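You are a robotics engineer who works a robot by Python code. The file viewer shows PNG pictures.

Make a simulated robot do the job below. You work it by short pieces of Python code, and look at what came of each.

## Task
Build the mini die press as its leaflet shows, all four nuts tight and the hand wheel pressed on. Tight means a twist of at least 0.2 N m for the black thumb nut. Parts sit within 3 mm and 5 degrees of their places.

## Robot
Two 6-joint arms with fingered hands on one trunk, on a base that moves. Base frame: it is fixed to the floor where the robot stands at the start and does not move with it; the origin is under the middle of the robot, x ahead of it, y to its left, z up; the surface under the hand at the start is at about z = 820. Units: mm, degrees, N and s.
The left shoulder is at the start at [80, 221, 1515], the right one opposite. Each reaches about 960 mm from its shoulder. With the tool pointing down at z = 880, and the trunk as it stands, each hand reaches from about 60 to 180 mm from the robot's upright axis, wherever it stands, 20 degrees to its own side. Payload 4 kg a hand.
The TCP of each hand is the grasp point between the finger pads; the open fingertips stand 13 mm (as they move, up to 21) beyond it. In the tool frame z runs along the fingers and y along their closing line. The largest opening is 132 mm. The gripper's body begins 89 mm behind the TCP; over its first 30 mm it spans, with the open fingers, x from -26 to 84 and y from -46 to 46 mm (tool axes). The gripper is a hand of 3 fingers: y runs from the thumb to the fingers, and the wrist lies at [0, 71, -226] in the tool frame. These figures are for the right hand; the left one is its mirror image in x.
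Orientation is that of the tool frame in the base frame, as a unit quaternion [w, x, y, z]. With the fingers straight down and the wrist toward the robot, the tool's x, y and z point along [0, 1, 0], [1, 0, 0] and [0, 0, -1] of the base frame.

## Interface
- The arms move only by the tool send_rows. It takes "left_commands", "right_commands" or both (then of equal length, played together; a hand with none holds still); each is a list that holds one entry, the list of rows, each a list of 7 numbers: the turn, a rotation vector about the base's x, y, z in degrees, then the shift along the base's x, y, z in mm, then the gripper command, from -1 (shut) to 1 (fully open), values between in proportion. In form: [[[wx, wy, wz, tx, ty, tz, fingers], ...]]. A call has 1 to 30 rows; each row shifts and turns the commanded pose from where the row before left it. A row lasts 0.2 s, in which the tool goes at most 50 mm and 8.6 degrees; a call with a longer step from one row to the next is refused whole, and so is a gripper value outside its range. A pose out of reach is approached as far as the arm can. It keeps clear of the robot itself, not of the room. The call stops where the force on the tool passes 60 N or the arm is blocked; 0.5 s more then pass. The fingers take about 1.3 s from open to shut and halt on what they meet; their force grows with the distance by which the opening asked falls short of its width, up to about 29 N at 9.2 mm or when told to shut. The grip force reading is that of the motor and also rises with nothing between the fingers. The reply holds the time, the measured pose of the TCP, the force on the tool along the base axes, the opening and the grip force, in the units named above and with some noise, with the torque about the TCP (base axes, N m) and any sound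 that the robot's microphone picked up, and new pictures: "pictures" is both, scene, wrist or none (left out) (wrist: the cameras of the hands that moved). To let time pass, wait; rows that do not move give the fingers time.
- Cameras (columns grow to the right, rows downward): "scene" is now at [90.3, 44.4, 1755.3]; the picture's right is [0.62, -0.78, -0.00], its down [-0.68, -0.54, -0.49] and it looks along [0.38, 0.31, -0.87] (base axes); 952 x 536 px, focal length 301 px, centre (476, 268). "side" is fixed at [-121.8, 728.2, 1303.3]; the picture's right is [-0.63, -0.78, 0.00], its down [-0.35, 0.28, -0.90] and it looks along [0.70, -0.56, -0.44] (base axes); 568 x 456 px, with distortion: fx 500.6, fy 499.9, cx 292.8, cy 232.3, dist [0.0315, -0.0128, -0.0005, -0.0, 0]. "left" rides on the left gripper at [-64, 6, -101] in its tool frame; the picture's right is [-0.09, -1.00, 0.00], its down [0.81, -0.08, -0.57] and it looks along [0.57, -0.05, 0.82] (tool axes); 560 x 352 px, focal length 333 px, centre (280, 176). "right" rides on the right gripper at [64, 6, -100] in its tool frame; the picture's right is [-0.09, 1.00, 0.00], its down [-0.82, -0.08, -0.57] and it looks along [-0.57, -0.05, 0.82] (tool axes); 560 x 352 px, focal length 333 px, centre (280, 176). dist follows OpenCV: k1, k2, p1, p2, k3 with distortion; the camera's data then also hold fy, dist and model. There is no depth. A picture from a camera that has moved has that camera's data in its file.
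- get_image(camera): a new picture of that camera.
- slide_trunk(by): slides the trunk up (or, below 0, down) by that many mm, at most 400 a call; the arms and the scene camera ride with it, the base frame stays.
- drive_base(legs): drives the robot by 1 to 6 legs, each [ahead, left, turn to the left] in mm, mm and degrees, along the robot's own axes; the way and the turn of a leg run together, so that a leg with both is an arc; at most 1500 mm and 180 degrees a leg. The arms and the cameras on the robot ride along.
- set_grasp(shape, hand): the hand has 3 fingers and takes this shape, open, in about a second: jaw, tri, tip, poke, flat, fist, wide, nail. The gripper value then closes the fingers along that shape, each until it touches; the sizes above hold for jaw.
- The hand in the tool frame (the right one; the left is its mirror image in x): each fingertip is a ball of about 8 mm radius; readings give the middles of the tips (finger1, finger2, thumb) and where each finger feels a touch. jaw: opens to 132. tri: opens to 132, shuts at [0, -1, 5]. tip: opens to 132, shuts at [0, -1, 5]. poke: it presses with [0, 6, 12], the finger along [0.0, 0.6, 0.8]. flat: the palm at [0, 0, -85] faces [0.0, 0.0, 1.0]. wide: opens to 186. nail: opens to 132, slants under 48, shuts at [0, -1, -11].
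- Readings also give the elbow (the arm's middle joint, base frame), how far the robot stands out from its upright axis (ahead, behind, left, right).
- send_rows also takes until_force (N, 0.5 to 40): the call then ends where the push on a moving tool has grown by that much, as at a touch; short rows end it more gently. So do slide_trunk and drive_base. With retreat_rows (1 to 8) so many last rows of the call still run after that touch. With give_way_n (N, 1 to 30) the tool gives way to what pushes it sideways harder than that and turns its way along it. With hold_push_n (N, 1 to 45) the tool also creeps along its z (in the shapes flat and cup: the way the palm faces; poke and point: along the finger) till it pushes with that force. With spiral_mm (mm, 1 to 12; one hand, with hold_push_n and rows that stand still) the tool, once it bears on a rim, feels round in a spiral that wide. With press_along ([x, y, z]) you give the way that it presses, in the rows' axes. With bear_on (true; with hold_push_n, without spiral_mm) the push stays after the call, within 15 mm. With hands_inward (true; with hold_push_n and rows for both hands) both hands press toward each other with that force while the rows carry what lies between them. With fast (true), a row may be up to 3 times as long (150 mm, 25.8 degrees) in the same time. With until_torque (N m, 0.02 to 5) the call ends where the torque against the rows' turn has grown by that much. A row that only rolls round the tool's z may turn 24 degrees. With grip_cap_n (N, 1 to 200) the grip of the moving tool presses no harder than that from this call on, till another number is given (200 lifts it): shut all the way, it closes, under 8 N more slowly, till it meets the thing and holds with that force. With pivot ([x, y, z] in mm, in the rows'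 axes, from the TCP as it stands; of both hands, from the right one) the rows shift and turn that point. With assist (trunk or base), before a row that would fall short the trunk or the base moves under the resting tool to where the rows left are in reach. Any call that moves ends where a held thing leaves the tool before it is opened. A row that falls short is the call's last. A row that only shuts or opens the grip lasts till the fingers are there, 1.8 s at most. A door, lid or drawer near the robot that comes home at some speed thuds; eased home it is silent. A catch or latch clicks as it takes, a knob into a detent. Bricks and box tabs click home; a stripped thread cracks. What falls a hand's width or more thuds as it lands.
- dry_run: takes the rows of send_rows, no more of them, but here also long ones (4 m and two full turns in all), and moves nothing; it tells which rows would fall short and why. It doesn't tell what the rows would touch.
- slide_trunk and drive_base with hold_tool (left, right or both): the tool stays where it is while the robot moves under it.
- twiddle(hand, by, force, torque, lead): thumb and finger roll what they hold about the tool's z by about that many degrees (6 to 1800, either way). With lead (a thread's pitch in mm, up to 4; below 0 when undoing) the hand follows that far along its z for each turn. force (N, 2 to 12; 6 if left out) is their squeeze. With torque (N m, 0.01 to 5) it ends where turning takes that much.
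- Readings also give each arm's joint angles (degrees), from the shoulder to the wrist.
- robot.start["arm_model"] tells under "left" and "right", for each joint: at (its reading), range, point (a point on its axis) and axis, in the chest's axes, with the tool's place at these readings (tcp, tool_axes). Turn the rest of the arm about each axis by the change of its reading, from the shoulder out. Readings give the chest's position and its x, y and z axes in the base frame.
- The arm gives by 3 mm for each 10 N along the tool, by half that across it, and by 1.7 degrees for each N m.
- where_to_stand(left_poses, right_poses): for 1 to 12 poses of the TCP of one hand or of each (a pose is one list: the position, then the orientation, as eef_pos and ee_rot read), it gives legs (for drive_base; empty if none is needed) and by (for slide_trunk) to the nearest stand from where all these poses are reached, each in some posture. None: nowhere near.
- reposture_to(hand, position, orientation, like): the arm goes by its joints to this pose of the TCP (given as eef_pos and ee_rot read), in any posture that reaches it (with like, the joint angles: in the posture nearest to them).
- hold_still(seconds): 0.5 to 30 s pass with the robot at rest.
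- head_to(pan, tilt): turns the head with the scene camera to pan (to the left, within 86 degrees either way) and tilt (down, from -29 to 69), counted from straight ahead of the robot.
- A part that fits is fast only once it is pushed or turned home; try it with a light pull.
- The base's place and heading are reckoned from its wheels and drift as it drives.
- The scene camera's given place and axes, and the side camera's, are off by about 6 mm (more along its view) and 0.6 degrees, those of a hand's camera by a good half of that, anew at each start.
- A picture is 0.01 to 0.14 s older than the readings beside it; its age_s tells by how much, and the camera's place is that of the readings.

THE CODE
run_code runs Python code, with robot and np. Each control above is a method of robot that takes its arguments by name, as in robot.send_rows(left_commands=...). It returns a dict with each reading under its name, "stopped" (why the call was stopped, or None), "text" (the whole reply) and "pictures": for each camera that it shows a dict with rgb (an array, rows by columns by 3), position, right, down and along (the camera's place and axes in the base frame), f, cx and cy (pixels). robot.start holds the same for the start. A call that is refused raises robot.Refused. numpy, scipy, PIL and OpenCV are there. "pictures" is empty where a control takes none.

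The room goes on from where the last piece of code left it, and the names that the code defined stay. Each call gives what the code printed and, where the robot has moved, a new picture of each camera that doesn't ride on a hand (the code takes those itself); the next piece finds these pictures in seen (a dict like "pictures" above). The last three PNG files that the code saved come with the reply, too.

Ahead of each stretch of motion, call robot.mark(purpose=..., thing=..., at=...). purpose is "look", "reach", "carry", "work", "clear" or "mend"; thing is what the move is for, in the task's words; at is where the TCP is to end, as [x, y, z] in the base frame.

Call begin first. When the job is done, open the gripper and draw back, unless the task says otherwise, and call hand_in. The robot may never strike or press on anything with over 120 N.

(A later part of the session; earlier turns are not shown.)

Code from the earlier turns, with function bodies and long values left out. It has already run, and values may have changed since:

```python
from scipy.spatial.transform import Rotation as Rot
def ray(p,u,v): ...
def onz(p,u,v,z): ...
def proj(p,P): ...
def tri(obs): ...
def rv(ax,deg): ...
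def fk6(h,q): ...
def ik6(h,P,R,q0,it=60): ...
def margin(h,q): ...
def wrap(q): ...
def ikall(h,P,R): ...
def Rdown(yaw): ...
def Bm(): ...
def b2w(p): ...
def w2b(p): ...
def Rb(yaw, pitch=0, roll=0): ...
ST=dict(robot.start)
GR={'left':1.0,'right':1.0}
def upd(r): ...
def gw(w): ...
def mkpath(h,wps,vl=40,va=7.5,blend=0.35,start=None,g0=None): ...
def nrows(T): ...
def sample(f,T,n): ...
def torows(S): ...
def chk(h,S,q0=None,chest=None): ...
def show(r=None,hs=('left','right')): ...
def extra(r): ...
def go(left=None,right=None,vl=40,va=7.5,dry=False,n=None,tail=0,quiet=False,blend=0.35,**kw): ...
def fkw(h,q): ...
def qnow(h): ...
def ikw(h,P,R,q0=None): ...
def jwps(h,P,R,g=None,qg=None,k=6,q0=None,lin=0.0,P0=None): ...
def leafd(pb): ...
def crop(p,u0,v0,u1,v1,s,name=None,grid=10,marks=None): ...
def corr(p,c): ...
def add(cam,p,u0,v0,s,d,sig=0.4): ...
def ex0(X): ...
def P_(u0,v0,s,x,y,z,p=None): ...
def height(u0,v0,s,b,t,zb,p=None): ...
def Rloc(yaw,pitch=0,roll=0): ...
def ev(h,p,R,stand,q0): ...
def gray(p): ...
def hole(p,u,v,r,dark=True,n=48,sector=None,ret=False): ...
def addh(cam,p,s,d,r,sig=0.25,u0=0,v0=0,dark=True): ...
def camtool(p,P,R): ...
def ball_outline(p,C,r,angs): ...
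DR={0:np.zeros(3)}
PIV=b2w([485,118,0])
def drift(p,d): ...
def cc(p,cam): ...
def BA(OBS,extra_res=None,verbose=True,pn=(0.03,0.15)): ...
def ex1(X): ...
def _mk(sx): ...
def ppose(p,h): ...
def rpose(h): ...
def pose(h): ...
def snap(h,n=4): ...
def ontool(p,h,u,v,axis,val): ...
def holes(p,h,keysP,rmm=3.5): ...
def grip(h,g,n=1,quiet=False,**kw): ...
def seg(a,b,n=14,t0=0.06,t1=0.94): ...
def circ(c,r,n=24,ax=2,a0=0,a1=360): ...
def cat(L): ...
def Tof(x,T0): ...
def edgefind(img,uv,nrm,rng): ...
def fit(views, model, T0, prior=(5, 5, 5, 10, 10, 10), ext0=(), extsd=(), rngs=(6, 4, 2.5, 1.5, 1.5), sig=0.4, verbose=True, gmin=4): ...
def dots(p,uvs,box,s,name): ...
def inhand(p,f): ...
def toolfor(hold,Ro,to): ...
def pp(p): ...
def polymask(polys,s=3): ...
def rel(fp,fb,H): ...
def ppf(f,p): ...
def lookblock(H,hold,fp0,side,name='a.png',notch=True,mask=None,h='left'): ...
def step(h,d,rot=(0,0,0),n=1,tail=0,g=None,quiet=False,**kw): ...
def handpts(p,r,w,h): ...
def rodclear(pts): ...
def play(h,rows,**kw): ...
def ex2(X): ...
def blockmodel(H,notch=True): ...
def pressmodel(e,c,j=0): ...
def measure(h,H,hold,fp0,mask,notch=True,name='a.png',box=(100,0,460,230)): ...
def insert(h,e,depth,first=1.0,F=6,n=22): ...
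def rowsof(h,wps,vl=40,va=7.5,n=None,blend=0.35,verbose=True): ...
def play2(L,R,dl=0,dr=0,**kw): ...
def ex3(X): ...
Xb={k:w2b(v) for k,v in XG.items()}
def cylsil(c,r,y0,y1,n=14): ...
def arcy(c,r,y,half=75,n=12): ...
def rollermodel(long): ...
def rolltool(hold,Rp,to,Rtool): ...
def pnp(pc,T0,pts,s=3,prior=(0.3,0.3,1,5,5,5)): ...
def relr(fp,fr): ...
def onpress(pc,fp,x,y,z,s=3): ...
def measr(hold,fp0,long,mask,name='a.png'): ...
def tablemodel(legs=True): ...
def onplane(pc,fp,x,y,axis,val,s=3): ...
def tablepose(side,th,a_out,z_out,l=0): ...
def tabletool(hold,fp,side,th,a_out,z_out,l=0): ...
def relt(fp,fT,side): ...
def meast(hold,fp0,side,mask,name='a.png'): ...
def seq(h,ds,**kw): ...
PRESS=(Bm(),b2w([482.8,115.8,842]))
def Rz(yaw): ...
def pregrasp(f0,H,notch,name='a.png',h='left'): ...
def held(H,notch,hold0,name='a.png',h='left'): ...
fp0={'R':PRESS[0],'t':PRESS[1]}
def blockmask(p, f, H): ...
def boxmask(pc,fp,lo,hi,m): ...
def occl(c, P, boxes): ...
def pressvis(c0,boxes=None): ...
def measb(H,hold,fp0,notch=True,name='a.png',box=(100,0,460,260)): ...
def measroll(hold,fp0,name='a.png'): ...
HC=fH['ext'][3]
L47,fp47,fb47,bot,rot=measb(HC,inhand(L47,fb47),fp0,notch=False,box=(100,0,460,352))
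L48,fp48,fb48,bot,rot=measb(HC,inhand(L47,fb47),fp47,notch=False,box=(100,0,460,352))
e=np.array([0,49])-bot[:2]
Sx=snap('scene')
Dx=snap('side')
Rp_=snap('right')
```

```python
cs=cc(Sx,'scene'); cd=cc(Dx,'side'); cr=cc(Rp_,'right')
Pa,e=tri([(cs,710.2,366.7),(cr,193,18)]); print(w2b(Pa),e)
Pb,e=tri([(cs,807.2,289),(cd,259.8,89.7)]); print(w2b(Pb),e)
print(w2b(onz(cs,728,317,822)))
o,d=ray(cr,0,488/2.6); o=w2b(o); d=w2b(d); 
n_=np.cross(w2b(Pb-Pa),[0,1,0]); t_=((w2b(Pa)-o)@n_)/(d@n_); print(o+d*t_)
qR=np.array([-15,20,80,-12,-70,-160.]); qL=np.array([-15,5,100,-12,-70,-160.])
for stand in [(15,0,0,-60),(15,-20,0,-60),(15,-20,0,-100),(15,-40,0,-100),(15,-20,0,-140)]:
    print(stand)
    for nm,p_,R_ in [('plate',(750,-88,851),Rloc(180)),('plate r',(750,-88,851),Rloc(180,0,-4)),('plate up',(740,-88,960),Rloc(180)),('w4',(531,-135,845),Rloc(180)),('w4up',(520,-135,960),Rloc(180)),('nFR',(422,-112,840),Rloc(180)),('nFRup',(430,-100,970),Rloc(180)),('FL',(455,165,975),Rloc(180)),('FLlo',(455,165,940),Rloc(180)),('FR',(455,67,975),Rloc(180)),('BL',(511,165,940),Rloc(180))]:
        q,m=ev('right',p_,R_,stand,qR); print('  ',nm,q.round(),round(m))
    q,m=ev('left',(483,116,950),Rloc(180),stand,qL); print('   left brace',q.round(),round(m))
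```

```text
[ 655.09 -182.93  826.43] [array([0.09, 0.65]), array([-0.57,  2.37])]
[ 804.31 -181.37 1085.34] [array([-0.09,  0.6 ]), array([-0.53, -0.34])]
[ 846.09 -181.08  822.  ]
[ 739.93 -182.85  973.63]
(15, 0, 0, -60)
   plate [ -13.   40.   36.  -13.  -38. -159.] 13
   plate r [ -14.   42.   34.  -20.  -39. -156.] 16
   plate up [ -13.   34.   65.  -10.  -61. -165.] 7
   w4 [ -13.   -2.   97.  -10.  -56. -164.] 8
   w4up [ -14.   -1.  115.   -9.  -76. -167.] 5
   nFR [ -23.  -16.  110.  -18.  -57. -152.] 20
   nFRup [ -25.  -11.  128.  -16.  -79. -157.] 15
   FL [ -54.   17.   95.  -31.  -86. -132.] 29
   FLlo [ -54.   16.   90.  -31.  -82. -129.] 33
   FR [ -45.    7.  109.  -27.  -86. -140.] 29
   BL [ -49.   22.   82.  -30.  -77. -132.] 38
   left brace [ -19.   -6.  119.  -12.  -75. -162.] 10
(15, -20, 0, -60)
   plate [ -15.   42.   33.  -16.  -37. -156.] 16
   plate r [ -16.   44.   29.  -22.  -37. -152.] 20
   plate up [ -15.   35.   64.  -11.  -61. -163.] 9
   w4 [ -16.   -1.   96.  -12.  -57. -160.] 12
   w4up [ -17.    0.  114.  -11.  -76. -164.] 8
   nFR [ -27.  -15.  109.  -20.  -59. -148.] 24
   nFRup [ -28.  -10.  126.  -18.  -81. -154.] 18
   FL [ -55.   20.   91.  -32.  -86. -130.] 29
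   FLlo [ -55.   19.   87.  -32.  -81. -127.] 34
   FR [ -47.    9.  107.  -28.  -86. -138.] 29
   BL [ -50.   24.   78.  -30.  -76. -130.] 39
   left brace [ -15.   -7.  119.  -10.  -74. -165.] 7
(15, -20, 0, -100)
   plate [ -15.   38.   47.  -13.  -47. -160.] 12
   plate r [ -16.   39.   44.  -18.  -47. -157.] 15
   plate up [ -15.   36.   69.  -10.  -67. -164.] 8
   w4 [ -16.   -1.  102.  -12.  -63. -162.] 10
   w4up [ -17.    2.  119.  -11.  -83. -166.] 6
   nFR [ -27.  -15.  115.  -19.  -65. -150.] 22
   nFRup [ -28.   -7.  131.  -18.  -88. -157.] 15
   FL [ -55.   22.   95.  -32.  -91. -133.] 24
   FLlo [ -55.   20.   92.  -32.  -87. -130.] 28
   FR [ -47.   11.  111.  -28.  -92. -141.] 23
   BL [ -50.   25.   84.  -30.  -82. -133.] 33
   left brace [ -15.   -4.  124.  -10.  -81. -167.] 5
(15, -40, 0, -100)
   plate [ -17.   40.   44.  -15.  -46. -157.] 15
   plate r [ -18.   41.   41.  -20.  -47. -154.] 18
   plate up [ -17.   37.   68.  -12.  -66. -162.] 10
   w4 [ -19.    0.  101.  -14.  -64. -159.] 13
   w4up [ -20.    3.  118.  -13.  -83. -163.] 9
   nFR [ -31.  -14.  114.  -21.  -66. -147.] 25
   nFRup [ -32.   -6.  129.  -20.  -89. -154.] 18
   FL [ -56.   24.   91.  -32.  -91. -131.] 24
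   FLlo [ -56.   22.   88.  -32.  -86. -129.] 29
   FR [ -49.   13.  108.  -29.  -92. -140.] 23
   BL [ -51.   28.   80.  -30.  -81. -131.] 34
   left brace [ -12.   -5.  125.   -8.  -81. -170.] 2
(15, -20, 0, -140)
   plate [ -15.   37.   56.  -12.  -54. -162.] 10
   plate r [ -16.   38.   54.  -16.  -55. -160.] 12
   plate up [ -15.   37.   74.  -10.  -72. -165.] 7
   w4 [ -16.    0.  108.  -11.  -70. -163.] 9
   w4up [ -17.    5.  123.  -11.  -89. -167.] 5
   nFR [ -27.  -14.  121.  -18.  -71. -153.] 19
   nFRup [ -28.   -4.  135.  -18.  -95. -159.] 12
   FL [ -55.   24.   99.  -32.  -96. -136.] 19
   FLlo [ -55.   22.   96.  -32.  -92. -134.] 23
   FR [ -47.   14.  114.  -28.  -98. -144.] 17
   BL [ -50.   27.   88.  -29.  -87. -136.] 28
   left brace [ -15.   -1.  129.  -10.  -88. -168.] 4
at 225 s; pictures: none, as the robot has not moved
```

```python
def allsol(h,p,R,stand):
    a0,l0,hd,dz=stand; M=rv([0,0,1],hd)
    return ikall(h,M.T@(np.array(p)-[a0,l0,0])-[9,1,1513+dz],M.T@R)
for stand in [(15,-10,0,-60),(15,-10,0,-120)]:
    print(stand)
    for tilt in (20,30):
        for phi in (0,15):
            R_=rv([0,1,0],-phi)@Rloc(0,0,90-tilt)
            for l_ in (-20,20):
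                print(' final',tilt,phi,l_,[q.round().tolist() for q in allsol('right',(483,l_,868),R_,stand)])
        for yw in (0,-30,30,-60,60,90,-90,120,150,180):
            R_=rv([0,0,1],yw)@Rloc(0,0,-tilt)
            print(' pick',tilt,yw,[q.round().tolist() for q in allsol('right',(623,-91,856),R_,stand)],(R_@[0,71,-226]).round())
```

```text
(15, -10, 0, -60)
 final 20 0 -20 [[0.0, 18.0, 50.0, -124.0, 120.0, 156.0], [0.0, 18.0, 50.0, 56.0, -120.0, -24.0]]
 final 20 0 20 [[-5.0, 18.0, 49.0, -121.0, 116.0, 159.0], [-5.0, 18.0, 49.0, 59.0, -116.0, -21.0]]
 final 20 15 -20 [[0.0, 12.0, 61.0, -128.0, 114.0, 147.0], [0.0, 12.0, 61.0, 52.0, -114.0, -33.0]]
 final 20 15 20 [[-5.0, 12.0, 61.0, -125.0, 110.0, 150.0], [-5.0, 12.0, 61.0, 55.0, -110.0, -30.0]]
 pick 20 0 [] [ 71.  77. 212.]
 pick 20 -30 [] [100.  31. 212.]
 pick 20 30 [[-24.0, 42.0, 31.0, -21.0, -112.0, 0.0], [-24.0, 42.0, 31.0, 159.0, 112.0, -180.0]] [ 23. 102. 212.]
 pick 20 -60 [] [102. -23. 212.]
 pick 20 60 [[-26.0, 28.0, 55.0, 143.0, 108.0, 149.0], [-26.0, 28.0, 55.0, -37.0, -108.0, -31.0]] [-31. 100. 212.]
 pick 20 90 [[-25.0, 18.0, 71.0, -44.0, -92.0, -58.0], [-25.0, 18.0, 71.0, 136.0, 92.0, 122.0]] [-77.  71. 212.]
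 pick 20 -90 [[-7.0, 46.0, 23.0, 42.0, -86.0, 94.0], [-7.0, 46.0, 23.0, -138.0, 86.0, -86.0]] [ 77. -71. 212.]
 pick 20 120 [[-21.0, 11.0, 81.0, -39.0, -71.0, -85.0], [-21.0, 11.0, 81.0, 141.0, 71.0, 95.0]] [-102.   23.  212.]
 pick 20 150 [[-14.0, 9.0, 84.0, -19.0, -53.0, -122.0], [-14.0, 9.0, 84.0, 161.0, 53.0, 58.0]] [-100.  -31.  212.]
 pick 20 180 [[-8.0, 12.0, 80.0, 13.0, -50.0, -169.0], [-8.0, 12.0, 80.0, -167.0, 50.0, 11.0]] [-71. -77. 212.]
 final 30 0 -20 [[-2.0, 15.0, 61.0, 53.0, -121.0, -13.0], [-2.0, 15.0, 61.0, -127.0, 121.0, 167.0]]
 final 30 0 20 [[-7.0, 15.0, 60.0, -125.0, 116.0, 170.0], [-7.0, 15.0, 60.0, 55.0, -116.0, -10.0]]
 final 30 15 -20 [[-2.0, 8.0, 72.0, -132.0, 114.0, 158.0], [-2.0, 8.0, 72.0, 48.0, -114.0, -22.0]]
 final 30 15 20 [[-7.0, 9.0, 72.0, -130.0, 110.0, 162.0], [-7.0, 9.0, 72.0, 50.0, -110.0, -18.0]]
 pick 30 0 [] [ 71. 113. 196.]
 pick 30 -30 [] [118.  62. 196.]
 pick 30 30 [[-27.0, 45.0, 22.0, -26.0, -109.0, 9.0], [-27.0, 46.0, 22.0, 154.0, 109.0, -171.0]] [  5. 133. 196.]
 pick 30 -60 [] [133.  -5. 196.]
 pick 30 60 [[-29.0, 25.0, 58.0, 137.0, 106.0, 157.0], [-29.0, 25.0, 58.0, -43.0, -106.0, -23.0]] [-62. 118. 196.]
 pick 30 90 [[-27.0, 13.0, 76.0, -48.0, -86.0, -50.0], [-27.0, 13.0, 76.0, 132.0, 86.0, 130.0]] [-113.   71.  196.]
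 pick 30 -90 [] [113. -71. 196.]
 pick 30 120 [[-20.0, 5.0, 85.0, -40.0, -62.0, -78.0], [-20.0, 5.0, 85.0, 140.0, 62.0, 102.0]] [-133.    5.  196.]
 pick 30 150 [[-11.0, 5.0, 86.0, -11.0, -44.0, -123.0], [-11.0, 5.0, 86.0, 169.0, 44.0, 57.0]] [-118.  -62.  196.]
 pick 30 180 [[-3.0, 11.0, 78.0, -152.0, 48.0, 3.0], [-3.0, 11.0, 78.0, 28.0, -48.0, -177.0]] [ -71. -113.  196.]
(15, -10, 0, -120)
 final 20 0 -20 [[0.0, 13.0, 67.0, -117.0, 126.0, 169.0], [0.0, 13.0, 67.0, 63.0, -126.0, -11.0]]
 final 20 0 20 [[-5.0, 13.0, 67.0, -115.0, 122.0, 172.0], [-5.0, 13.0, 67.0, 65.0, -122.0, -8.0]]
 final 20 15 -20 [[0.0, 9.0, 76.0, 57.0, -121.0, -22.0], [0.0, 9.0, 76.0, -123.0, 121.0, 158.0]]
 final 20 15 20 [[-5.0, 9.0, 76.0, -121.0, 117.0, 161.0], [-5.0, 9.0, 76.0, 59.0, -117.0, -19.0]]
 pick 20 0 [[-20.0, 48.0, 30.0, -2.0, -122.0, 27.0], [-20.0, 48.0, 30.0, 178.0, 122.0, -153.0]] [ 71.  77. 212.]
 pick 20 -30 [] [100.  31. 212.]
 pick 20 30 [[-24.0, 37.0, 50.0, 156.0, 126.0, 174.0], [-24.0, 37.0, 50.0, -24.0, -126.0, -6.0]] [ 23. 102. 212.]
 pick 20 -60 [[-11.0, 50.0, 26.0, -147.0, 106.0, -101.0], [-11.0, 50.0, 26.0, 33.0, -106.0, 79.0]] [102. -23. 212.]
 pick 20 60 [[-26.0, 27.0, 68.0, 140.0, 117.0, 142.0], [-26.0, 27.0, 68.0, -40.0, -117.0, -38.0]] [-31. 100. 212.]
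 pick 20 90 [[-25.0, 18.0, 82.0, -45.0, -99.0, -65.0], [-25.0, 18.0, 82.0, 135.0, 99.0, 115.0]] [-77.  71. 212.]
 pick 20 -90 [[-7.0, 39.0, 47.0, -138.0, 98.0, -74.0], [-7.0, 39.0, 47.0, 42.0, -98.0, 106.0]] [ 77. -71. 212.]
 pick 20 120 [[-21.0, 11.0, 91.0, -37.0, -79.0, -92.0], [-21.0, 11.0, 91.0, 143.0, 79.0, 88.0]] [-102.   23.  212.]
 pick 20 150 [[-14.0, 9.0, 94.0, -17.0, -62.0, -126.0], [-14.0, 9.0, 94.0, 163.0, 62.0, 54.0]] [-100.  -31.  212.]
 pick 20 180 [[-8.0, 12.0, 90.0, 11.0, -59.0, -167.0], [-8.0, 12.0, 90.0, -169.0, 59.0, 13.0]] [-71. -77. 212.]
 final 30 0 -20 [[-2.0, 12.0, 75.0, -121.0, 127.0, 178.0], [-2.0, 12.0, 75.0, 59.0, -127.0, -2.0]]
 final 30 0 20 [[-7.0, 12.0, 75.0, -119.0, 123.0, -179.0], [-7.0, 12.0, 75.0, 61.0, -123.0, 1.0]]
 final 30 15 -20 [[-2.0, 6.0, 85.0, 52.0, -121.0, -12.0], [-2.0, 6.0, 85.0, -128.0, 121.0, 167.0]]
 final 30 15 20 [[-7.0, 7.0, 84.0, 54.0, -116.0, -9.0], [-7.0, 7.0, 84.0, -126.0, 116.0, 171.0]]
 pick 30 0 [] [ 71. 113. 196.]
 pick 30 -30 [] [118.  62. 196.]
 pick 30 30 [[-27.0, 37.0, 48.0, 150.0, 124.0, -180.0], [-27.0, 37.0, 48.0, -30.0, -124.0, 0.0]] [  5. 133. 196.]
 pick 30 -60 [] [133.  -5. 196.]
 pick 30 60 [[-29.0, 23.0, 70.0, 134.0, 114.0, 149.0], [-29.0, 23.0, 70.0, -46.0, -114.0, -31.0]] [-62. 118. 196.]
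 pick 30 90 [[-27.0, 12.0, 86.0, -48.0, -93.0, -57.0], [-27.0, 12.0, 86.0, 132.0, 93.0, 123.0]] [-113.   71.  196.]
 pick 30 -90 [] [113. -71. 196.]
 pick 30 120 [[-20.0, 5.0, 95.0, -37.0, -69.0, -85.0], [-20.0, 5.0, 95.0, 143.0, 69.0, 95.0]] [-133.    5.  196.]
 pick 30 150 [[-11.0, 5.0, 96.0, -9.0, -53.0, -126.0], [-11.0, 5.0, 96.0, 171.0, 53.0, 54.0]] [-118.  -62.  196.]
 pick 30 180 [[-3.0, 11.0, 88.0, -156.0, 57.0, 9.0], [-3.0, 11.0, 88.0, 24.0, -57.0, -171.0]] [ -71. -113.  196.]
at 225 s; pictures: none, as the robot has not moved
```

```python
qW=np.array([-5,15,55,58,-112,-25.])
for l0 in (-10,-50,-90,-130):
    for dz in (0,-30,-60,-90):
        stand=(15,l0,0,dz); o=[]
        for tilt,phi in ((20,0),(20,15),(25,15),(25,25)):
            ms=[ev('right',(483,l_,868),rv([0,1,0],-phi)@Rloc(0,0,90-tilt),stand,qW) for l_ in(-15,25)]
            o.append((round(min(m for q,m in ms)),int(ms[1][0][2])))
        qp,mp=ev('right',(750,-85,851),Rloc(180,0,-5),stand,qR); qf,mf=ev('right',(455,165,940),Rloc(180),stand,qR); qb,mb=ev('right',(511,165,940),Rloc(180),stand,qR)
        print(l0,dz,'wheel',o,'plate',qp.round(),round(mp),'FL',qf.round(),'BL',qb.round())
```

```text
-10 0 wheel [(-99, 8), (11, 37), (10, 47), (15, 55)] plate [ -16.   39.   30.  -17.  -33. -157.] -99 FL [ -54.   17.   80.  -33.  -73. -123.] BL [ -49.   22.   71.  -31.  -68. -125.]
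-10 -30 wheel [(1, 35), (5, 51), (5, 58), (11, 64)] plate [ -16.   47.   17.  -27.  -30. -147.] -99 FL [ -54.   17.   84.  -32.  -77. -125.] BL [ -49.   22.   76.  -31.  -73. -128.]
-10 -60 wheel [(-4, 49), (1, 60), (1, 66), (7, 72)] plate [ -16.   43.   30.  -23.  -38. -152.] 20 FL [ -54.   17.   89.  -32.  -82. -128.] BL [ -49.   23.   80.  -30.  -77. -131.]
-10 -90 wheel [(-8, 59), (-2, 68), (-2, 73), (3, 79)] plate [ -16.   40.   42.  -20.  -46. -157.] 15 FL [ -54.   18.   92.  -31.  -85. -130.] BL [ -49.   24.   84.  -29.  -81. -133.]
-50 0 wheel [(-99, 14), (15, 34), (14, 45), (19, 53)] plate [ -20.   40.   30.  -19.  -34. -154.] -99 FL [ -57.   22.   71.  -34.  -73. -119.] BL [ -52.   28.   62.  -33.  -67. -121.]
-50 -30 wheel [(4, 32), (9, 49), (9, 56), (15, 63)] plate [ -20.   42.   30.  -22.  -37. -151.] -99 FL [ -57.   22.   76.  -33.  -77. -122.] BL [ -52.   28.   67.  -32.  -71. -124.]
-50 -60 wheel [(0, 47), (5, 59), (6, 64), (11, 70)] plate [ -20.   51.   15.  -31.  -33. -141.] -99 FL [ -57.   23.   81.  -33.  -81. -124.] BL [ -52.   28.   72.  -31.  -76. -127.]
-50 -90 wheel [(-4, 57), (2, 67), (2, 72), (7, 77)] plate [ -20.   44.   34.  -24.  -44. -150.] 22 FL [ -57.   23.   85.  -33.  -85. -127.] BL [ -52.   29.   76.  -31.  -80. -129.]
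-90 0 wheel [(-99, 5), (19, 29), (18, 41), (23, 50)] plate [ -23.   41.   30.  -19.  -36. -151.] -99 FL [ -59.   28.   62.  -36.  -71. -115.] BL [ -54.   35.   50.  -35.  -64. -116.]
-90 -30 wheel [(9, 26), (13, 46), (14, 53), (19, 60)] plate [ -23.   43.   30.  -22.  -38. -149.] -99 FL [ -59.   28.   67.  -35.  -75. -118.] BL [ -54.   34.   57.  -34.  -69. -120.]
-90 -60 wheel [(4, 43), (10, 56), (10, 62), (15, 68)] plate [ -23.   63.  -10.  -44.  -22. -123.] -99 FL [ -59.   28.   72.  -34.  -79. -121.] BL [ -54.   34.   62.  -33.  -73. -123.]
-90 -90 wheel [(1, 54), (6, 65), (7, 69), (12, 75)] plate [ -23.   52.   18.  -30.  -38. -140.] 16 FL [ -59.   29.   76.  -34.  -83. -123.] BL [ -54.   34.   67.  -32.  -78. -125.]
-130 0 wheel [(-99, 5), (14, 15), (22, 35), (27, 45)] plate [ -26.   41.   30.  -20.  -38. -148.] -99 FL [ -61.   36.   49.  -37.  -68. -110.] BL [ -57.   45.   32.  -38.  -59. -109.]
-130 -30 wheel [(-99, 6), (18, 41), (18, 49), (23, 56)] plate [ -26.   43.   30.  -22.  -40. -146.] -99 FL [ -61.   35.   56.  -36.  -73. -113.] BL [ -57.   42.   43.  -36.  -65. -114.]
-130 -60 wheel [(8, 38), (14, 52), (14, 58), (20, 65)] plate [ -26.   45.   30.  -24.  -42. -145.] -99 FL [ -61.   35.   61.  -35.  -77. -117.] BL [ -57.   41.   50.  -35.  -70. -118.]
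-130 -90 wheel [(5, 50), (11, 61), (11, 66), (16, 72)] plate [ -26.   45.   33.  -28.  -45. -142.] -99 FL [ -61.   35.   66.  -35.  -81. -119.] BL [ -57.   41.   55.  -34.  -75. -121.]
at 225 s; pictures: none, as the robot has not moved
```

```python
robot.mark(purpose='clear',thing='second purple cap',at=b2w([450,640,1030]).tolist())
grip('left',gw(92),quiet=True)
P,R=pose('left')
wl=[(P+[0,0,66],R),(b2w([480,300,1010]),Rb(186),gw(70)),(b2w([450,640,1030]),Rb(228),gw(45))]
Lr,SL,m1=rowsof('left',wl,vl=46); print(chk('left',SL)[0])
wr=[(b2w([690,40,1000]),Rb(168)),(b2w([733,165,975]),Rb(180,-2,-5),gw(34))]
Rr_,SR,m2=rowsof('right',wr,vl=42); print(chk('right',SR)[0])
print(len(Lr),len(Rr_))
N=len(Lr); dr=N-len(Rr_)+1
Rfull=[[0,0,0,0,0,0,GR['right']]]*dr+Rr_; Lfull=Lr+[[0,0,0,0,0,0,Lr[-1][6]]]*(len(Rfull)-N)
print(robot.dry_run(left_commands=[Lfull],right_commands=[Rfull])['text'][:300])
if min(m1,m2)>2:
    play2(Lr,Rr_,dr=dr)
```

```text
left 14 min margin 6 q [  31.    2.  125.  -11.  -88. -166.]
[32, 31, 28, 24, 20, 15, 14, 13, 11, 10, 8, 7, 6, 6, 6]
right 10 min margin 12 q [ -21.   39.   60.  -18.  -65. -158.]
[12, 12, 12, 13, 13, 13, 13, 13, 13, 14, 14]
14 10
every row is in reach
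left fingertips at the last pose, as now bent (base frame): [[212.0, 696.0, 1018.0], [234.0, 686.0, 1018.0], [269.0, 788.0, 1020.0]]
right fingertips at the last pose, as now bent (base frame): [[630.0, 342.0, 973.0], [624.0, 365.0, 971.0], [685.0, 371.0, 971.0]]
left b [ 442.    640.4  1023.72] yaw -132.1 z [-0.009, 0.0, -1.0] F [-0.36  0.21 -0.1 ] T [-0.    0.03  0.03] w 45.7 g 0.0 q [31, 1, 125, -11, -88, -166]
right b [731.26 164.98 975.39] yaw 179.9 z [-0.034, -0.086, -0.996] F [ 0.16 -0.88  0.5 ] T [-0.01 -0.02 -0.02] w 33.9 g 0.0 q [-21, 39, 60, -18, -65, -159]
  | left joints allow a turn about the tool's z of: [0.0, -60.0]
  | right joints allow a turn about the tool's z of: [60.0, -10.0]
at 231 s; pictures: scene, side
```

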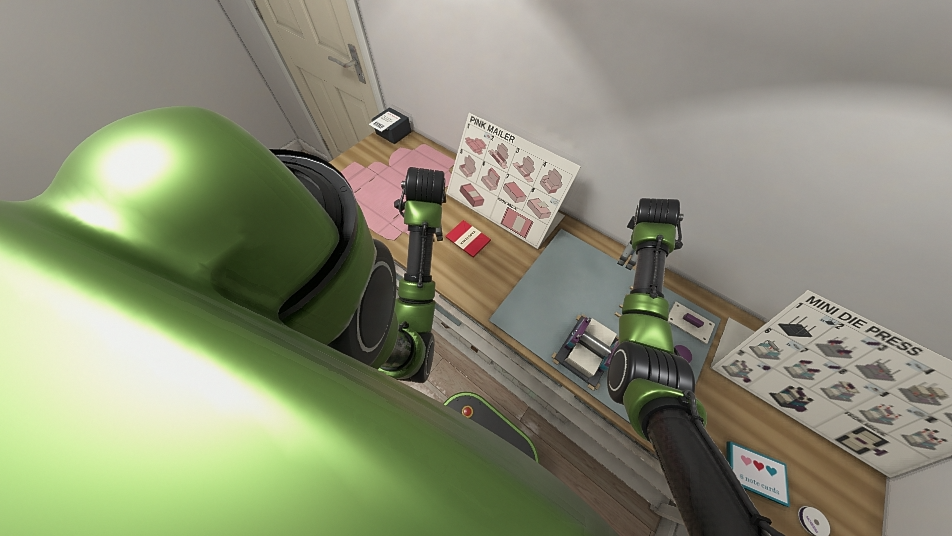

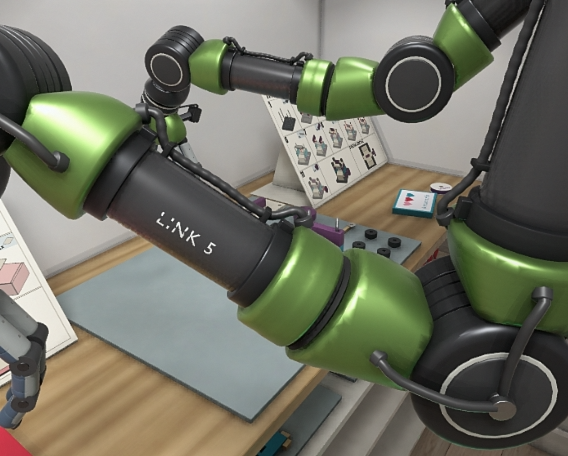

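```python
robot.mark(purpose='reach',thing='top plate',at=b2w([750,-85,852]).tolist())
r=upd(robot.drive_base(legs=[[0,-220,0]])); extra(r); print(ST['robot x, y, heading'],w2b(ST['chest position']))
r=upd(robot.slide_trunk(by=-25)); EPOCH=2; DR[2]=np.array(DR[1]).copy(); print(DR,PIV)
show(r); extra(r); print(w2b(ST['chest position']))
R22=snap('right'); crop(R22,0,0,560,352,2.6,'a.png')
```

```text
[19.8, -18.0, 15.8] [  19.58  -19.27 1455.6 ]
Traceback (most recent call last):
  File "code127", line 4, in <module>
    r=upd(robot.slide_trunk(by=-25)); EPOCH=2; DR[2]=np.array(DR[1]).copy(); print(DR,PIV)
                                                              ~~^^^
KeyError: 1
at 235 s; pictures: scene, side
```

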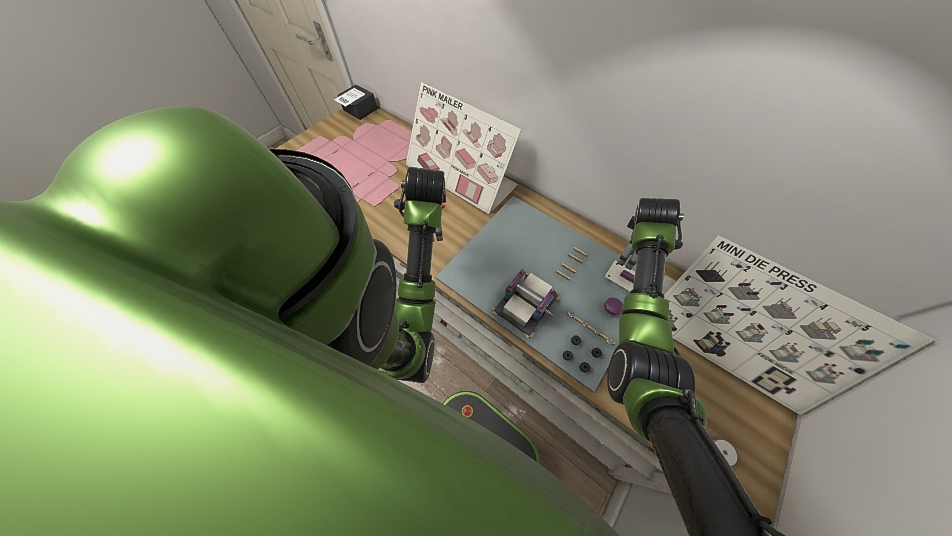

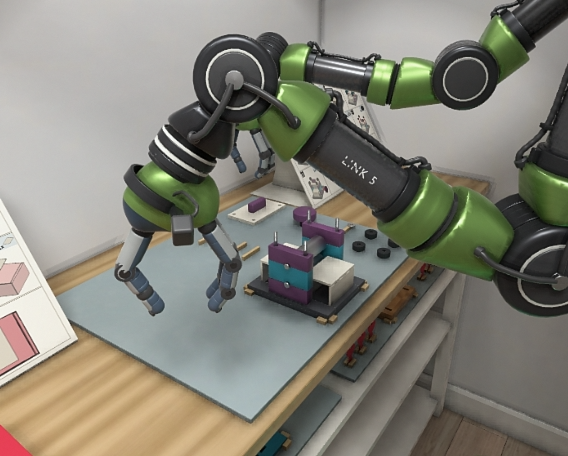

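```python
EPOCH=2; print(DR,PIV,w2b(ST['chest position'])); show()
R22=snap('right'); crop(R22,0,0,560,352,2.6,'a.png')
S5=snap('scene'); cs=cc(S5,'scene')
names=['nBL','nBR','nFL','nFR','w1','w2','w3','w4','wh','rtBL','rtBR','rtFL','rtFR','bpFR','tpFL','tpBL','mFR','mFL']
crop(S5,430,230,660,400,6.5,'b.png',marks=[proj(cs,b2w(Xb[k])) for k in names])
```

```text
{0: array([ 0.9 , -3.93, -0.2 ])} [432.39 249.38   0.  ] [  18.55  -19.59 1430.2 ]
left b [440.18 428.62 999.9 ] yaw -132.1 z [-0.009, -0.002, -1.0] F [ 0.26  0.55 -0.7 ] T [-0.    0.03  0.  ] w 45.7 g 0.0 q [31, 1, 125, -11, -88, -166]
right b [729.41 -46.39 950.86] yaw -180.0 z [-0.034, -0.087, -0.996] F [ 0.54  0.05 -0.7 ] T [-0.    0.03  0.02] w 33.9 g 0.0 q [-21, 39, 60, -18, -65, -159]
at 235 s; pictures: a.png, b.png
```

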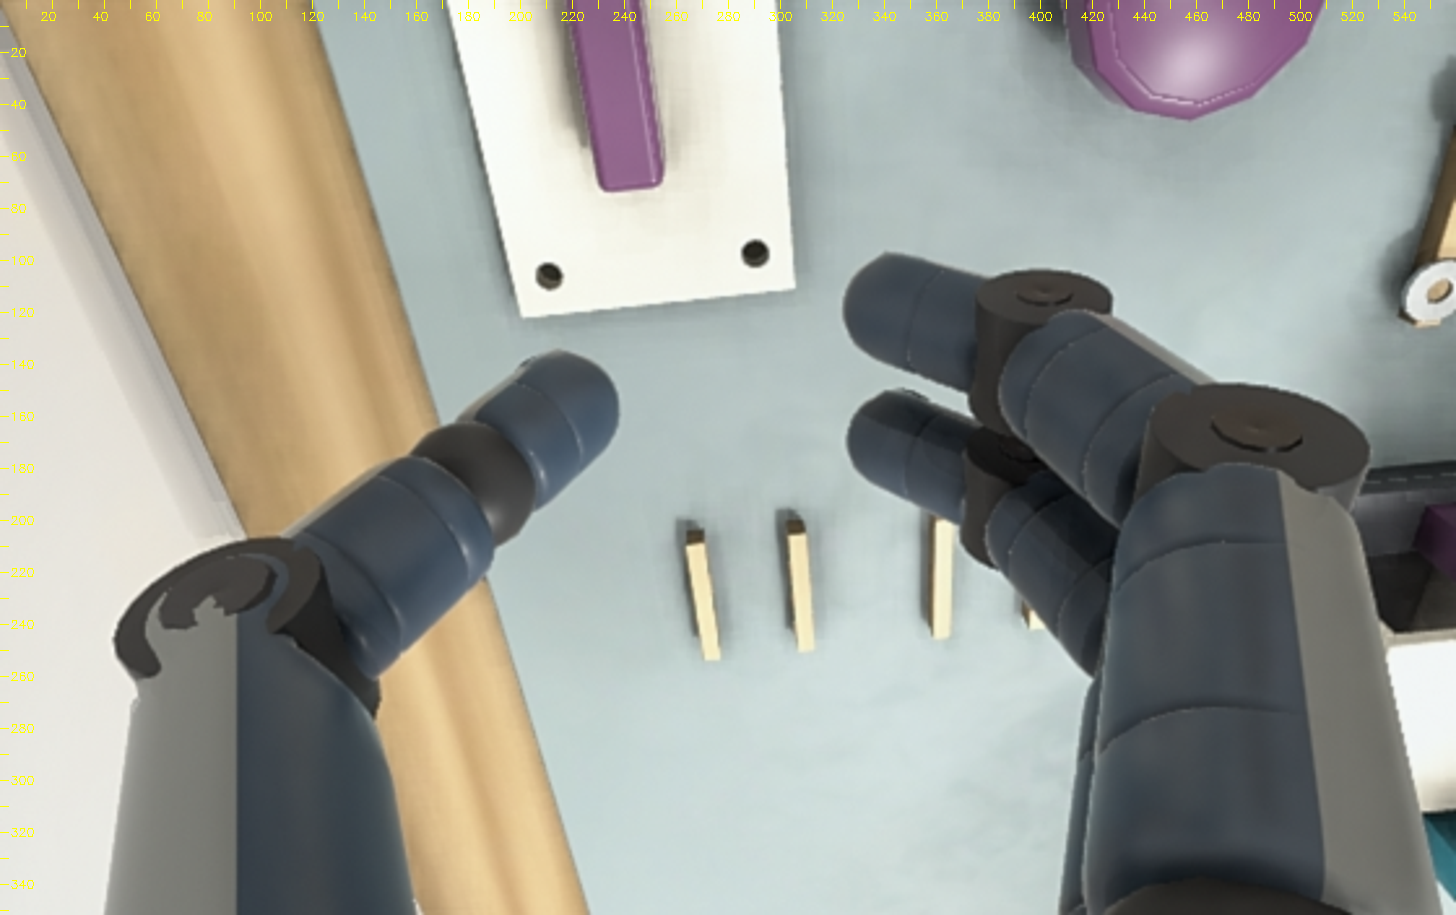

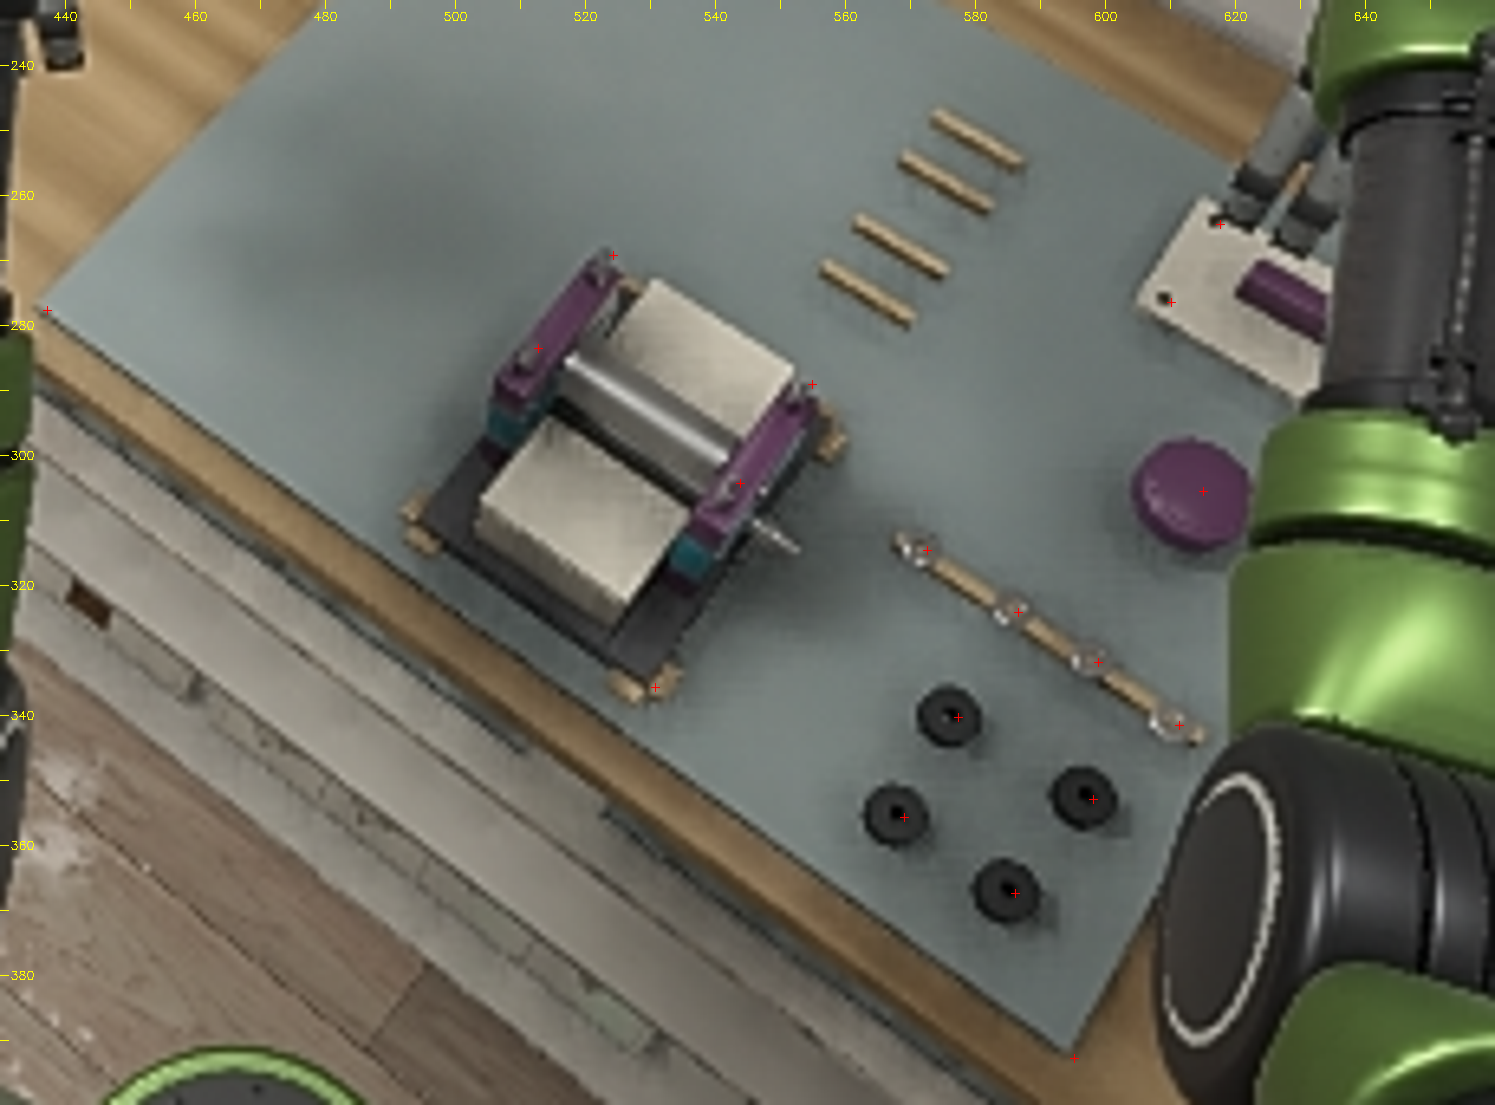

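```python
cr=cc(R22,'right')
for k,(x,y),r_ in [('tpFL',(754,253),5.3),('tpBL',(549,275),5.3)]:
    c=hole(R22,x/2.6,y/2.6,r_); print(k,w2b(onz(cr,*c,836.5))-Xb[k])
print('w1',w2b(onz(cr,1440/2.6,291/2.6,838.3))-Xb['w1'])
for k,(x,y) in [('tpFL',(1164,298)),('tpBL',(1215,220)),('nBL',(952,714)),('nFL',(898,813)),('nBR',(1087,796)),('nFR',(1009,889)),('mFR',(1072,1054)),('mFL',(36,303)),('wh',(1196,490))]:
    print(k,w2b(onz(cs,430+(x+0.5)/6.5,230+(y+0.5)/6.5,Xb[k][2]))-Xb[k])
```

```text
tpFL [-0.41  4.73 -0.03]
tpBL [-0.4   4.92 -0.03]
w1 [-0.66  3.83  0.01]
tpFL [-0.02  3.61 -0.  ]
tpBL [ 0.44  3.03 -0.  ]
nBL [-0.37  2.9  -0.  ]
nFL [-0.21  2.66 -0.  ]
nBR [-0.35  2.52 -0.  ]
nFR [ 0.05  2.76 -0.  ]
mFR [ 0.82  1.4  -0.  ]
mFL [-0.53  6.68 -0.  ]
wh [-1.26  2.75 -0.  ]
at 235 s; pictures: none, as the robot has not moved
```

```python
OFFB=np.array([-0.4,4.2,0]); PRESS=(PRESS[0],PRESS[1]+b2w(OFFB)); fp0={'R':PRESS[0],'t':PRESS[1]}
DR[0]=DR[0]+np.r_[b2w(OFFB)[:2],0]; XB={k:np.array(v)+OFFB for k,v in Xb.items()}
for x,y in [(522,317),(794,288)]: print(w2b(onz(cr,x/2.6,y/2.6,836.5)))
pc_=np.mean([XB[k] for k in('tpFL','tpFR','tpBL','tpBR')],0); print(pc_)
RP=Rb(180,-2,-5)
wp=[(b2w([pc_[0]+0.5,pc_[1]+5,905]),RP),(b2w([pc_[0]+0.5,pc_[1]+3,877]),RP)]
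rows,S,m=rowsof('right',wp,vl=30)
go(right=wp,vl=30,tail=1)
R23=snap('right'); crop(R23,0,0,560,352,2.6,'a.png')
```

```text
[787.14 -24.18 836.5 ]
[711.73 -24.62 836.5 ]
[749.7  -84.63 836.53]
right 5 min margin 13 q [ -17.   43.   40.  -19.  -49. -157.]
right b [751.53 -82.27 876.84] yaw 179.9 z [-0.035, -0.087, -0.996] F [0.95 0.76 0.3 ] T [ 0.   -0.02  0.  ] w 34.3 g 0.0 q [-17, 42, 42, -19, -49, -157]
  | right joints allow a turn about the tool's z of: [30.0, -10.0]
at 237 s; pictures: scene, side, a.png
```

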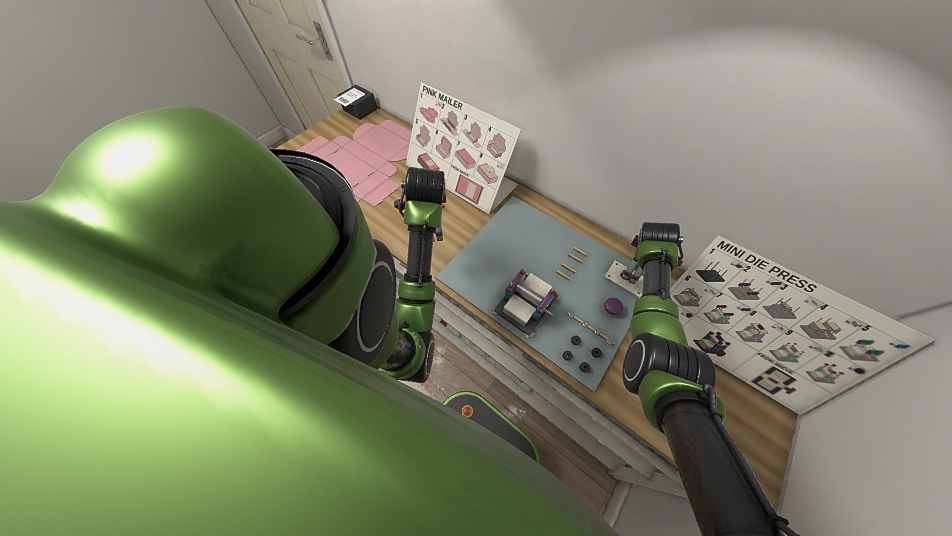

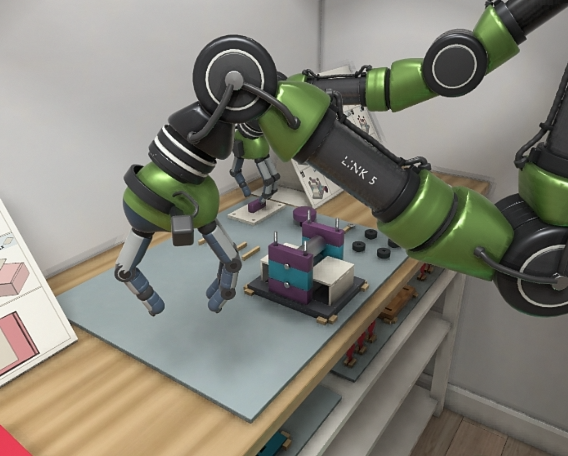

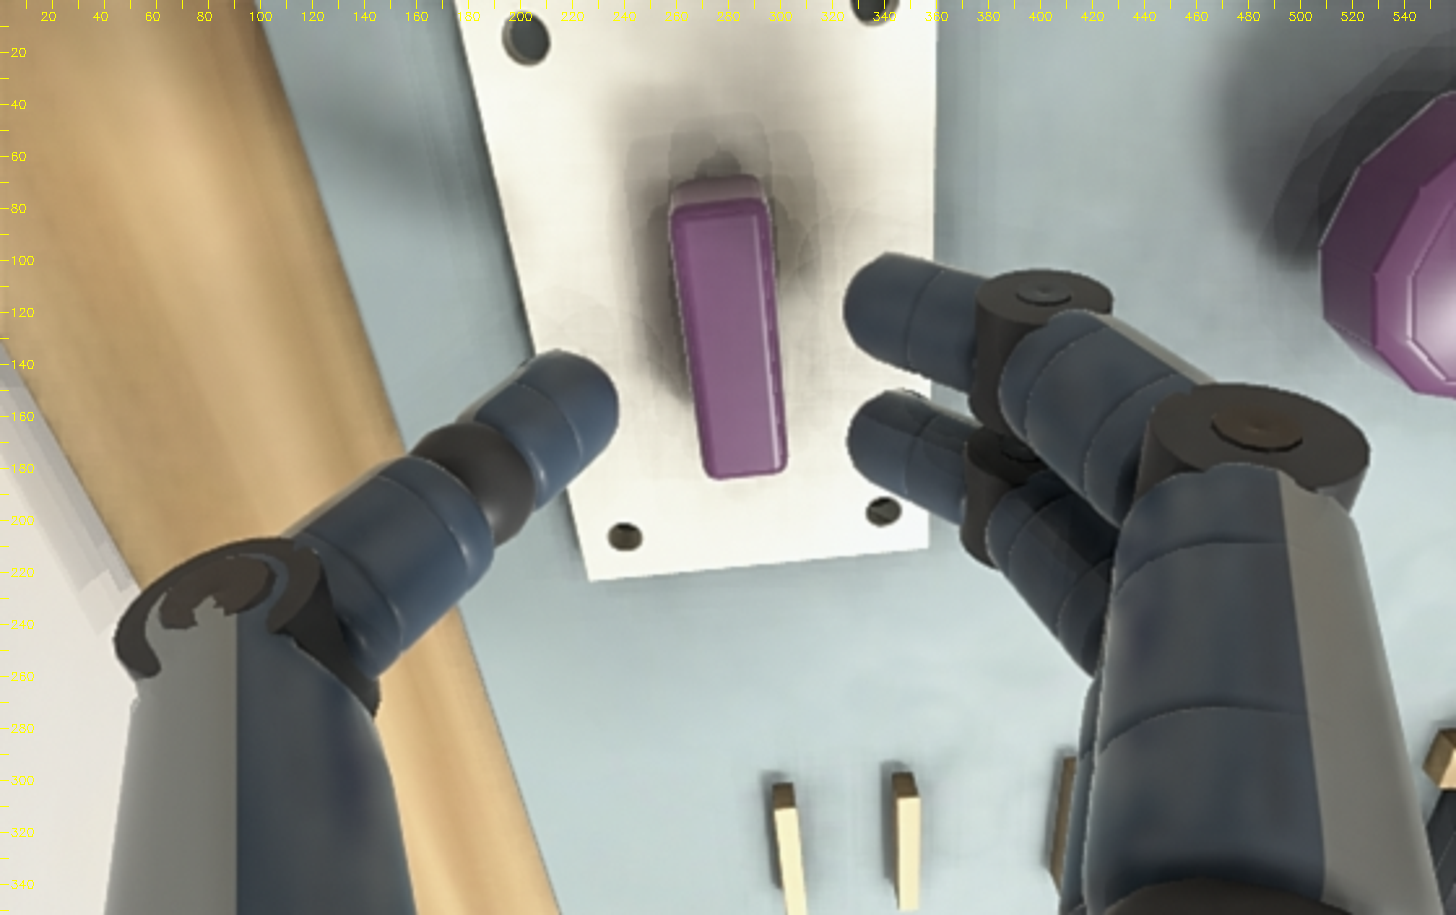

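```python
PLM=(37.8,60,3.7,7,24,20)
def platemodel(e,c,j=0):
    A,L,r,hw,hl,hh=e if len(e) else PLM; E=[]
    for s in(-1,1):
        E+=[seg([s*A,-L,0],[s*A,L,0],30),seg([-A,s*L,0],[A,s*L,0],16)]
        for t in(-1,1): E.append(circ([s*28,t*49,0],r,20))
        E+=[seg([s*hw,-hl+2,hh-1],[s*hw,hl-2,hh-1],14)]
    E+=[seg([-hw+2,hl-0.4,hh-0.3],[hw-2,hl-0.4,hh-0.3],6),seg([-hw+2,-hl,0],[hw-2,-hl,0],6)]
    return cat(E)
FR34=polymask([[(110,610),(270,530),(440,450),(540,345),(620,370),(620,450),(500,580),(385,700),(420,915),(100,915)],[(840,250),(1110,265),(1375,400),(1456,915),(1060,915),(1060,670),(840,490)]],s=2.6)
pc=cc(R23,'right'); pc['mask']=FR34
fP=fit([pc],platemodel,(Rz(0),b2w(pc_)),prior=(0.3,0.3,2,3,3,2),ext0=PLM,extsd=(1,1,0.5,2,3,4),rngs=(6,4,2.5,1.5,1.5))
PLM=tuple(fP['ext']); hP=inhand(R23,fP); print(w2b(fP['t']),hP[1])
dots(R23,fP['uv'],(120,0,440,260),4,'a.png')
```

```text
fit n 133 med 0.16 inl 0.93 x [-0.15 -0.04  0.28  1.3   1.38 -0.43 37.89 59.88  3.75  7.8  24.56 21.  ] sd [0.18 0.14 0.06 0.03 0.06 0.19 0.07 0.18 0.04 0.07 0.13 0.38]
[751.01 -83.25 836.1 ] [-2.57 -0.91 40.67]
at 237 s; pictures: a.png
```

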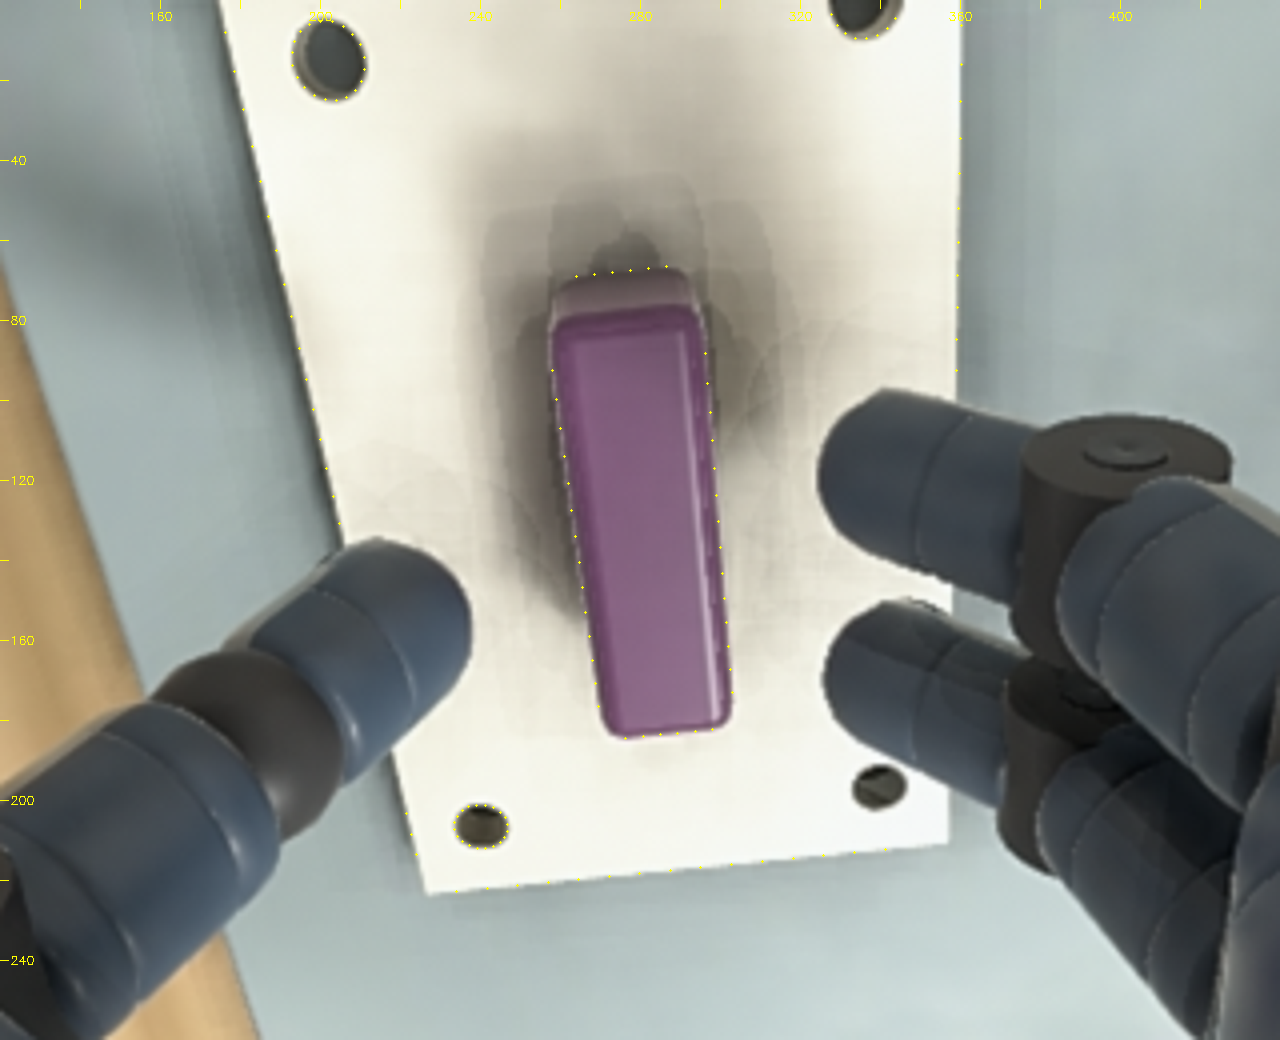

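```python
seq('right',[(0.1,0,-11),(0,0,-9),(0,0,-4)])
grip('right',-1,grip_cap_n=22)
FR15=polymask([[(180,610),(300,530),(480,450),(620,345),(700,370),(700,450),(560,580),(430,700),(420,915),(150,915)],[(770,250),(1040,265),(1300,400),(1456,915),(1020,915),(1020,670),(770,490)]],s=2.6)
def heldplate(hold,name='a.png',rngs=(6,4,2.5,1.5,1.5)):
    p=snap('right'); pc=cc(p,'right'); pc['mask']=FR15
    f=fit([pc],platemodel,(p['R']@hold[0],p['P']+p['R']@hold[1]),prior=(2,3,2,3,3,3),rngs=rngs)
    hh=inhand(p,f); print('plate',w2b(f['t']),hh[1],Rot.from_matrix(Bm().T@f['R']).as_rotvec(degrees=True)); dots(p,f['uv'],(0,0,560,352),2.6,name); return p,f,hh
R24,fP2,hP2=heldplate((hP[0],np.array([-0.5,0,16.7])))
```

```text
right b [749.75 -81.71 851.76] yaw -180.0 z [-0.033, -0.085, -0.996] F [-0.67  0.2   0.3 ] T [-0.01 -0.02  0.01] w 34.3 g 0.0 q [-17, 44, 34, -20, -44, -154]
  | right joints allow a turn about the tool's z of: [20.0, -10.0]
right b [750.1  -81.6  851.27] yaw -180.0 z [-0.034, -0.085, -0.996] F [-0.07  0.12  0.  ] T [-0.03  0.02  0.01] w 13.1 g 22.0 q [-17, 45, 33, -20, -44, -154]
  | right_touch: [[12.3, 9.0, 4.1], [-12.0, 7.5, 5.8], [-0.5, -8.3, 2.2]]
  | right joints allow a turn about the tool's z of: [20.0, -10.0]
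[[12.4, 13.3, 5.2], [-12.3, 13.0, 5.1], [-0.4, -14.4, 2.5]]
fit n 118 med 0.14 inl 0.96 x [-0.   -1.33  0.05  1.37 -1.7   0.77] sd [0.08 0.14 0.05 0.03 0.05 0.08]
plate [750.91 -84.21 835.37] [ 1.25 -1.35 16.03] [-0.02 -1.42  0.43]
at 240 s; pictures: scene, side, a.png
```

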